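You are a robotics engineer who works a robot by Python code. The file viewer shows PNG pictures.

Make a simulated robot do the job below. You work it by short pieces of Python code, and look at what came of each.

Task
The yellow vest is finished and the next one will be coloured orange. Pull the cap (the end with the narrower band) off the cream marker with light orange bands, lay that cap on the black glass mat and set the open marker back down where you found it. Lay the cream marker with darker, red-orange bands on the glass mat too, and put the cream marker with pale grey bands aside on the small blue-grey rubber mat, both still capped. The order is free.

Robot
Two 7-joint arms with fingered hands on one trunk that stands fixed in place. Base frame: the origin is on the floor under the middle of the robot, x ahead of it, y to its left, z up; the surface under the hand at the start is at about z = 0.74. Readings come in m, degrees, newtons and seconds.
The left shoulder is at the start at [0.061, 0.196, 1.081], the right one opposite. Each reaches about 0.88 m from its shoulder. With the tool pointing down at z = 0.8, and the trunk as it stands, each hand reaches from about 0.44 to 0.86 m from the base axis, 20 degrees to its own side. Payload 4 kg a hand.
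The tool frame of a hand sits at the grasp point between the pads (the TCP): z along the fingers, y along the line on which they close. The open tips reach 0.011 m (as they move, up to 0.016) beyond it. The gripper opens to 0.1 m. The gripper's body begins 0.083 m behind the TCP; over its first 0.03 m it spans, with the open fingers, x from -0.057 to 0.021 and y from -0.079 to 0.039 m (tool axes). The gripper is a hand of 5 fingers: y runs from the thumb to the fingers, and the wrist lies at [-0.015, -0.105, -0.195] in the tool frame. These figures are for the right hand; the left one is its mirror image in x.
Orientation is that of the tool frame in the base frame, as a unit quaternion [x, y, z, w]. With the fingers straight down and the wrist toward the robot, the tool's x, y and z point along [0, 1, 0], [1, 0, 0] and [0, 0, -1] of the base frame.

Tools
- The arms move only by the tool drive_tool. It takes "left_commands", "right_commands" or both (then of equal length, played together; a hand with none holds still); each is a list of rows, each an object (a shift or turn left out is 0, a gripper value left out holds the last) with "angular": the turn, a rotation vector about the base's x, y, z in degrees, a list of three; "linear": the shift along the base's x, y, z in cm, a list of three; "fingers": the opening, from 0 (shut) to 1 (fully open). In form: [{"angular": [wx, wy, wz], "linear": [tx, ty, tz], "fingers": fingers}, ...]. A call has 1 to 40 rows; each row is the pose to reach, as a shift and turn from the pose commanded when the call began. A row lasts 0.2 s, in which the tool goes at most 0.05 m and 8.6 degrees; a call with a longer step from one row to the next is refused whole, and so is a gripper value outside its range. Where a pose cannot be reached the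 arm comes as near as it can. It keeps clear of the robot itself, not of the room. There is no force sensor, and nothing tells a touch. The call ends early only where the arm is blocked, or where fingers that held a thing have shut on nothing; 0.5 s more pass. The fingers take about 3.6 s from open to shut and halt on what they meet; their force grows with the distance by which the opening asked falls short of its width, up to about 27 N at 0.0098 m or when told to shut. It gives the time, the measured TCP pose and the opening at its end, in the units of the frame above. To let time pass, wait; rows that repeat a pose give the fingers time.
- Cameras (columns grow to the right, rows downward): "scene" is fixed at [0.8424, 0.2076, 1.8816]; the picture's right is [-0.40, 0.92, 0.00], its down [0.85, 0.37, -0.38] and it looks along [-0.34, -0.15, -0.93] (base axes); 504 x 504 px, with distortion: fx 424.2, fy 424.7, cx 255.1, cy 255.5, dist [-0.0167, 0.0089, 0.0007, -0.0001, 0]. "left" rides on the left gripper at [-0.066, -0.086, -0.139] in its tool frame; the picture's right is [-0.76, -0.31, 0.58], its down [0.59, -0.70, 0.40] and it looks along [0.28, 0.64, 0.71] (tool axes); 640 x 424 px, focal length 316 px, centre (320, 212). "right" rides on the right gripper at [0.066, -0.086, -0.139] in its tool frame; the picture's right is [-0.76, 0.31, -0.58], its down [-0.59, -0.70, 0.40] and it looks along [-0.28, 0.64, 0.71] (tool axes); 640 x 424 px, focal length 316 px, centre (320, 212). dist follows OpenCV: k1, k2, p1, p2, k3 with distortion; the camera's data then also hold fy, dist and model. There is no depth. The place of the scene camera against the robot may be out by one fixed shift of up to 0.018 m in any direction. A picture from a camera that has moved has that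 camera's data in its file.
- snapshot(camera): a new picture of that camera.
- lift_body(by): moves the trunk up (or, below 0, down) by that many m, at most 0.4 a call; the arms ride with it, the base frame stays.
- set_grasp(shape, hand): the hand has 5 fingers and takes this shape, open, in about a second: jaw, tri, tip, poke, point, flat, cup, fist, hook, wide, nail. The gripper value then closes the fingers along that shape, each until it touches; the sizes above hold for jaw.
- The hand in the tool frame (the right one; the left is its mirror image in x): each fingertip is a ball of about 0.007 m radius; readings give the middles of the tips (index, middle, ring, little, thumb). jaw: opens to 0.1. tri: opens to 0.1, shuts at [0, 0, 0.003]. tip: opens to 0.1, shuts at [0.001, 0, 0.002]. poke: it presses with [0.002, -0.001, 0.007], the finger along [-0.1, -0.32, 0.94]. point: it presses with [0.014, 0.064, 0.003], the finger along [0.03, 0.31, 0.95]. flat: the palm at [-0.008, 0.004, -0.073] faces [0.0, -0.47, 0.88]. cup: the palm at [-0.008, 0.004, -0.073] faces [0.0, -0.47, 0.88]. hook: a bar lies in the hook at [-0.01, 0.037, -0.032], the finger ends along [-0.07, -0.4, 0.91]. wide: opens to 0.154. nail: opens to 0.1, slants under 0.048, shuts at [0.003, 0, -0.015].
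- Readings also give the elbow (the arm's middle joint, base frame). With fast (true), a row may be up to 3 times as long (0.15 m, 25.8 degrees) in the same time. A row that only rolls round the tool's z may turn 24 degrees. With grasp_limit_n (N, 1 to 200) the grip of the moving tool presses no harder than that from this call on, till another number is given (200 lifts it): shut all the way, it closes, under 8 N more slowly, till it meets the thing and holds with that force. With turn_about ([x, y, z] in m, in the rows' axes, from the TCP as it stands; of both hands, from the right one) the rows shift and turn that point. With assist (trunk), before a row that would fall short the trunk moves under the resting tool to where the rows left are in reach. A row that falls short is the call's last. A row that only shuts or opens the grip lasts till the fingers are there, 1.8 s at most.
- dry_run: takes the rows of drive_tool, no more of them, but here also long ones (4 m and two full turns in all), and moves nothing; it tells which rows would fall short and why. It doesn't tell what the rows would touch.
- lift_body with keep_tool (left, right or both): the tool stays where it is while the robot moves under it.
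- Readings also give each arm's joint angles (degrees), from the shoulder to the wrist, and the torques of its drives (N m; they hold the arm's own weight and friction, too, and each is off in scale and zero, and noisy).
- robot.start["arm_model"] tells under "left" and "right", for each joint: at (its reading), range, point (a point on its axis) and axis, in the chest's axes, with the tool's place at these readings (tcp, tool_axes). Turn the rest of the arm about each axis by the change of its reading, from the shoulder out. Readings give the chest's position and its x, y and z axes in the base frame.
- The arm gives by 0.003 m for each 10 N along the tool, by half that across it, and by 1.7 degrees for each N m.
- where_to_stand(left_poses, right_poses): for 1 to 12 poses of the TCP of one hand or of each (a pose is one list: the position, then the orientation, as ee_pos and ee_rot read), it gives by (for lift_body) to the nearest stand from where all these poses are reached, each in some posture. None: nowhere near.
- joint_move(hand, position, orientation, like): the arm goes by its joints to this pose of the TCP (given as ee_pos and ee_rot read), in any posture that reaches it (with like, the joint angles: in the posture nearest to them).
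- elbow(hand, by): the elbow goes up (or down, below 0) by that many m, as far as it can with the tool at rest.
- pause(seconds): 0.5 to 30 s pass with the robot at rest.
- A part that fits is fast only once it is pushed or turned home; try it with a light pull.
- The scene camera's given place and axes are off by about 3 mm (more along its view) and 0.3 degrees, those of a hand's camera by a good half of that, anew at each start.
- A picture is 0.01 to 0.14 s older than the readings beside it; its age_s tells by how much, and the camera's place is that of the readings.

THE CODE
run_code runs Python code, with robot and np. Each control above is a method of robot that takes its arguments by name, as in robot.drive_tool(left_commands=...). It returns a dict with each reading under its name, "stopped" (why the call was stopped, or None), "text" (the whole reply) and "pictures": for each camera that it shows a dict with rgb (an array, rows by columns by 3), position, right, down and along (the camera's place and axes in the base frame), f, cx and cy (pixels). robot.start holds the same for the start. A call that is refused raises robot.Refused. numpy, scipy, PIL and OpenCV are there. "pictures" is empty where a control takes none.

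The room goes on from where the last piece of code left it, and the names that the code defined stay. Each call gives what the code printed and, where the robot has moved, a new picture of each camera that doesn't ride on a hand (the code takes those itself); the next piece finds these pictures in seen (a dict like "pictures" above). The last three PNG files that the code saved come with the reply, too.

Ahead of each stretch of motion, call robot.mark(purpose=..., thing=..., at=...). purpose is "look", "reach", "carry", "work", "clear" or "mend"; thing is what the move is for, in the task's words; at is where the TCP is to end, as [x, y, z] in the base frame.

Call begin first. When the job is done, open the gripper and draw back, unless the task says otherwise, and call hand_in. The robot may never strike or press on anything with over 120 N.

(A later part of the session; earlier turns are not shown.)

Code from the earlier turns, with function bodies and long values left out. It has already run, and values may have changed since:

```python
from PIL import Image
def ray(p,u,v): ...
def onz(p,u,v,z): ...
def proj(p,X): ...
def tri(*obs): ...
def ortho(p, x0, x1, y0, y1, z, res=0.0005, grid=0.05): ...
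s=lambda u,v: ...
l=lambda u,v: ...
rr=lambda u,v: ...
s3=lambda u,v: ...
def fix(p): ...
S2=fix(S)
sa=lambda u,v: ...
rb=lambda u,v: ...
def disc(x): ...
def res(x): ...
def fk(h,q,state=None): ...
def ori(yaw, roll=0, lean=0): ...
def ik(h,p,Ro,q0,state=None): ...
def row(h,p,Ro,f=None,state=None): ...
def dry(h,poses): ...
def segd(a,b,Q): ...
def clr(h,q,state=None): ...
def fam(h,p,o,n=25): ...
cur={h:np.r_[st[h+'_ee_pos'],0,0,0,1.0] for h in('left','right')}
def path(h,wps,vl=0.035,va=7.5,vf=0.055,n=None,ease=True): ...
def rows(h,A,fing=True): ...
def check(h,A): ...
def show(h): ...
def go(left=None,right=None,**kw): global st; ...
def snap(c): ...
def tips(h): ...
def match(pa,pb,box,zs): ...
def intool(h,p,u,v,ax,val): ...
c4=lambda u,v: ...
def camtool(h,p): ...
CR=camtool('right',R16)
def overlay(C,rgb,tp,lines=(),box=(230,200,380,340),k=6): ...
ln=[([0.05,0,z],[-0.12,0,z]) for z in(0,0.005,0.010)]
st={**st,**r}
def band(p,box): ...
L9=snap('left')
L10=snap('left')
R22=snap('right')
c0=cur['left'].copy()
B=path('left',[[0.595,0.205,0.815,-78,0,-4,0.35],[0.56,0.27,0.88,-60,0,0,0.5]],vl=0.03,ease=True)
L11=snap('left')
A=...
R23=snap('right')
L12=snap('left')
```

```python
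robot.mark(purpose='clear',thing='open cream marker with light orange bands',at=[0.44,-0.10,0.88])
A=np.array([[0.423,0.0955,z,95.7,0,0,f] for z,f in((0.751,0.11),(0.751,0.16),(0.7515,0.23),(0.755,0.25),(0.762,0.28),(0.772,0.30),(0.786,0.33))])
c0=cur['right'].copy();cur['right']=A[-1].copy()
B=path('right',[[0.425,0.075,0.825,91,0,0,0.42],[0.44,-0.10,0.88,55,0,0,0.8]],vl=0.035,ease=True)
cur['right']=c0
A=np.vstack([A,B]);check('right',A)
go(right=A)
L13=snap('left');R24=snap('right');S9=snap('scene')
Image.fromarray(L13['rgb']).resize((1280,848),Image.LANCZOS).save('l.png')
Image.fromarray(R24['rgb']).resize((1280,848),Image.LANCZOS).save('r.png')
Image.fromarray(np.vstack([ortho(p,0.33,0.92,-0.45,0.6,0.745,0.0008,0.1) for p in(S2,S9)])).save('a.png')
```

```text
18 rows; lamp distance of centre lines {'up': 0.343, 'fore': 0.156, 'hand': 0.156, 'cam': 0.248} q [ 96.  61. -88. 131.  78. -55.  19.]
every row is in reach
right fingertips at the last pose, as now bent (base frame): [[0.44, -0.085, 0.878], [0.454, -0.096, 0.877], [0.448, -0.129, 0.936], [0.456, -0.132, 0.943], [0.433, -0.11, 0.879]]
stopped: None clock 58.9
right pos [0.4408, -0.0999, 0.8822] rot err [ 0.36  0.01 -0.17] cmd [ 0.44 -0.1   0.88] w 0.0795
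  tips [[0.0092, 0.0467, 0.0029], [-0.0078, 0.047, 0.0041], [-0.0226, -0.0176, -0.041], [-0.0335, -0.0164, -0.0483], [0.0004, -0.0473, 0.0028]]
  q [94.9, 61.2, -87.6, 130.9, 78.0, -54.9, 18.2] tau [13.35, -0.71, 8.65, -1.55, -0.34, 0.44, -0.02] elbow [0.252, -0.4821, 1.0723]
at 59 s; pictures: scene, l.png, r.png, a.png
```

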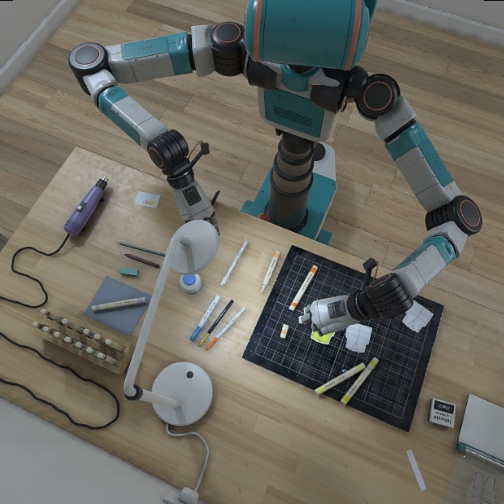

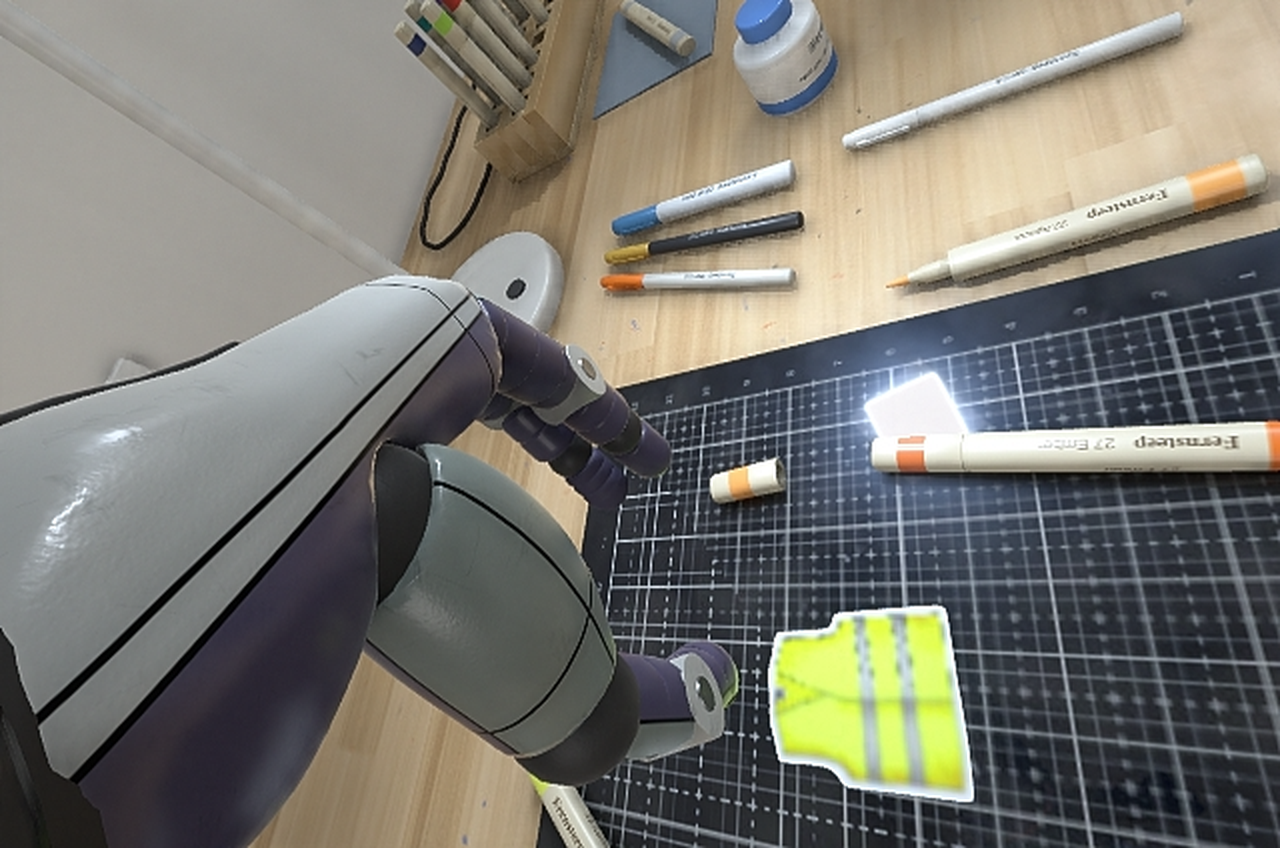

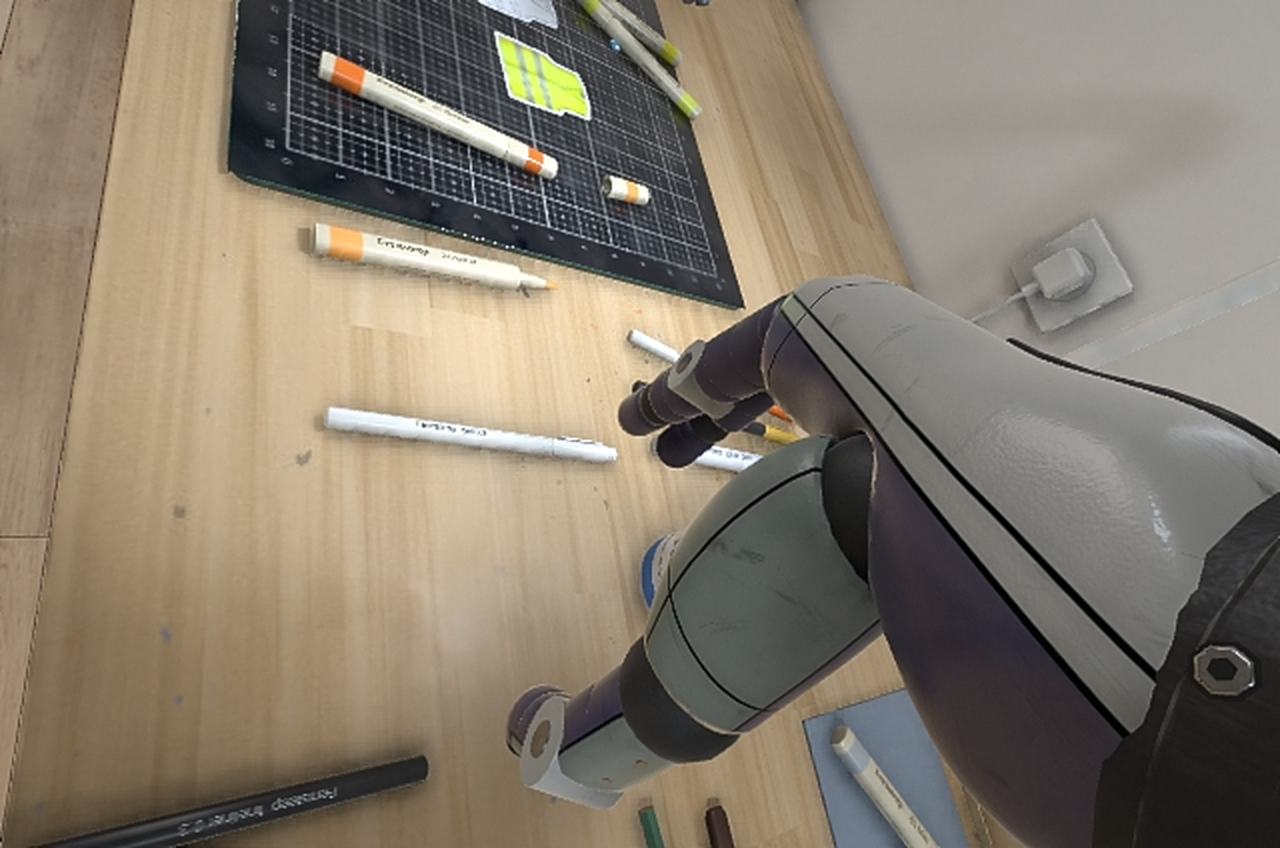

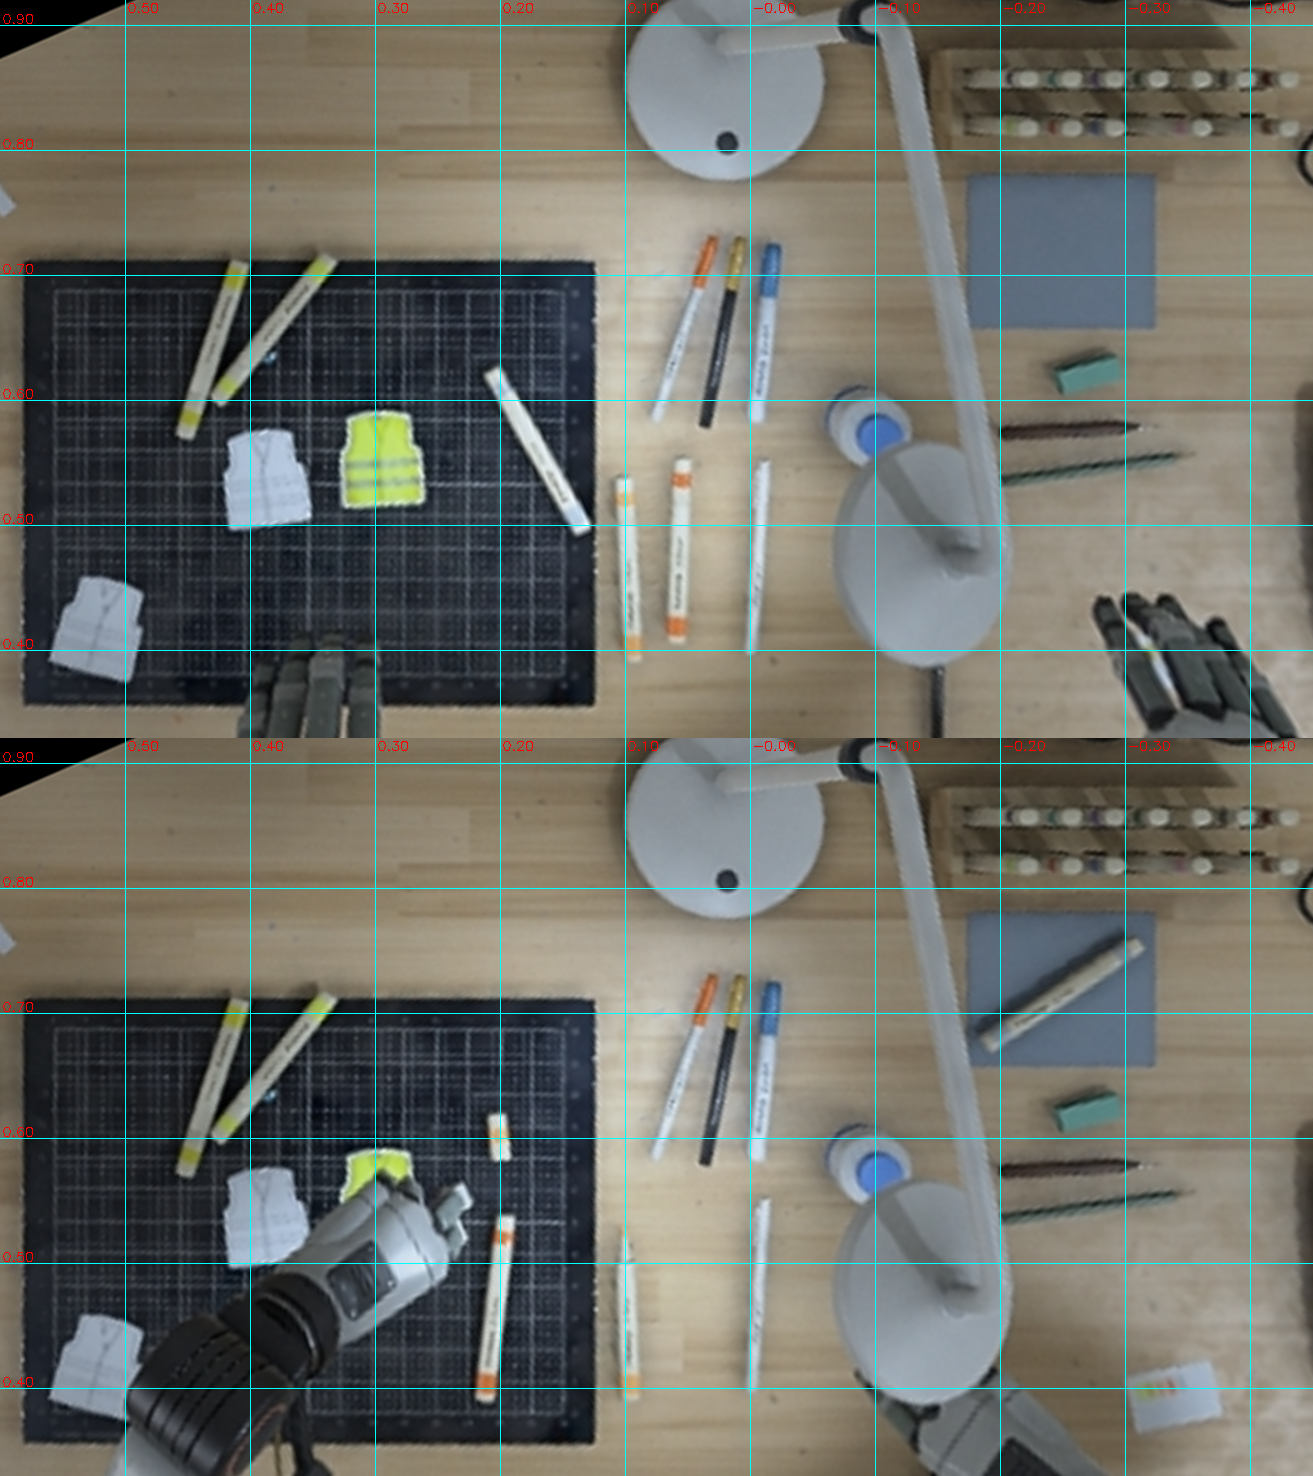

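Request:
hand_in()

```text
Handed in.
```

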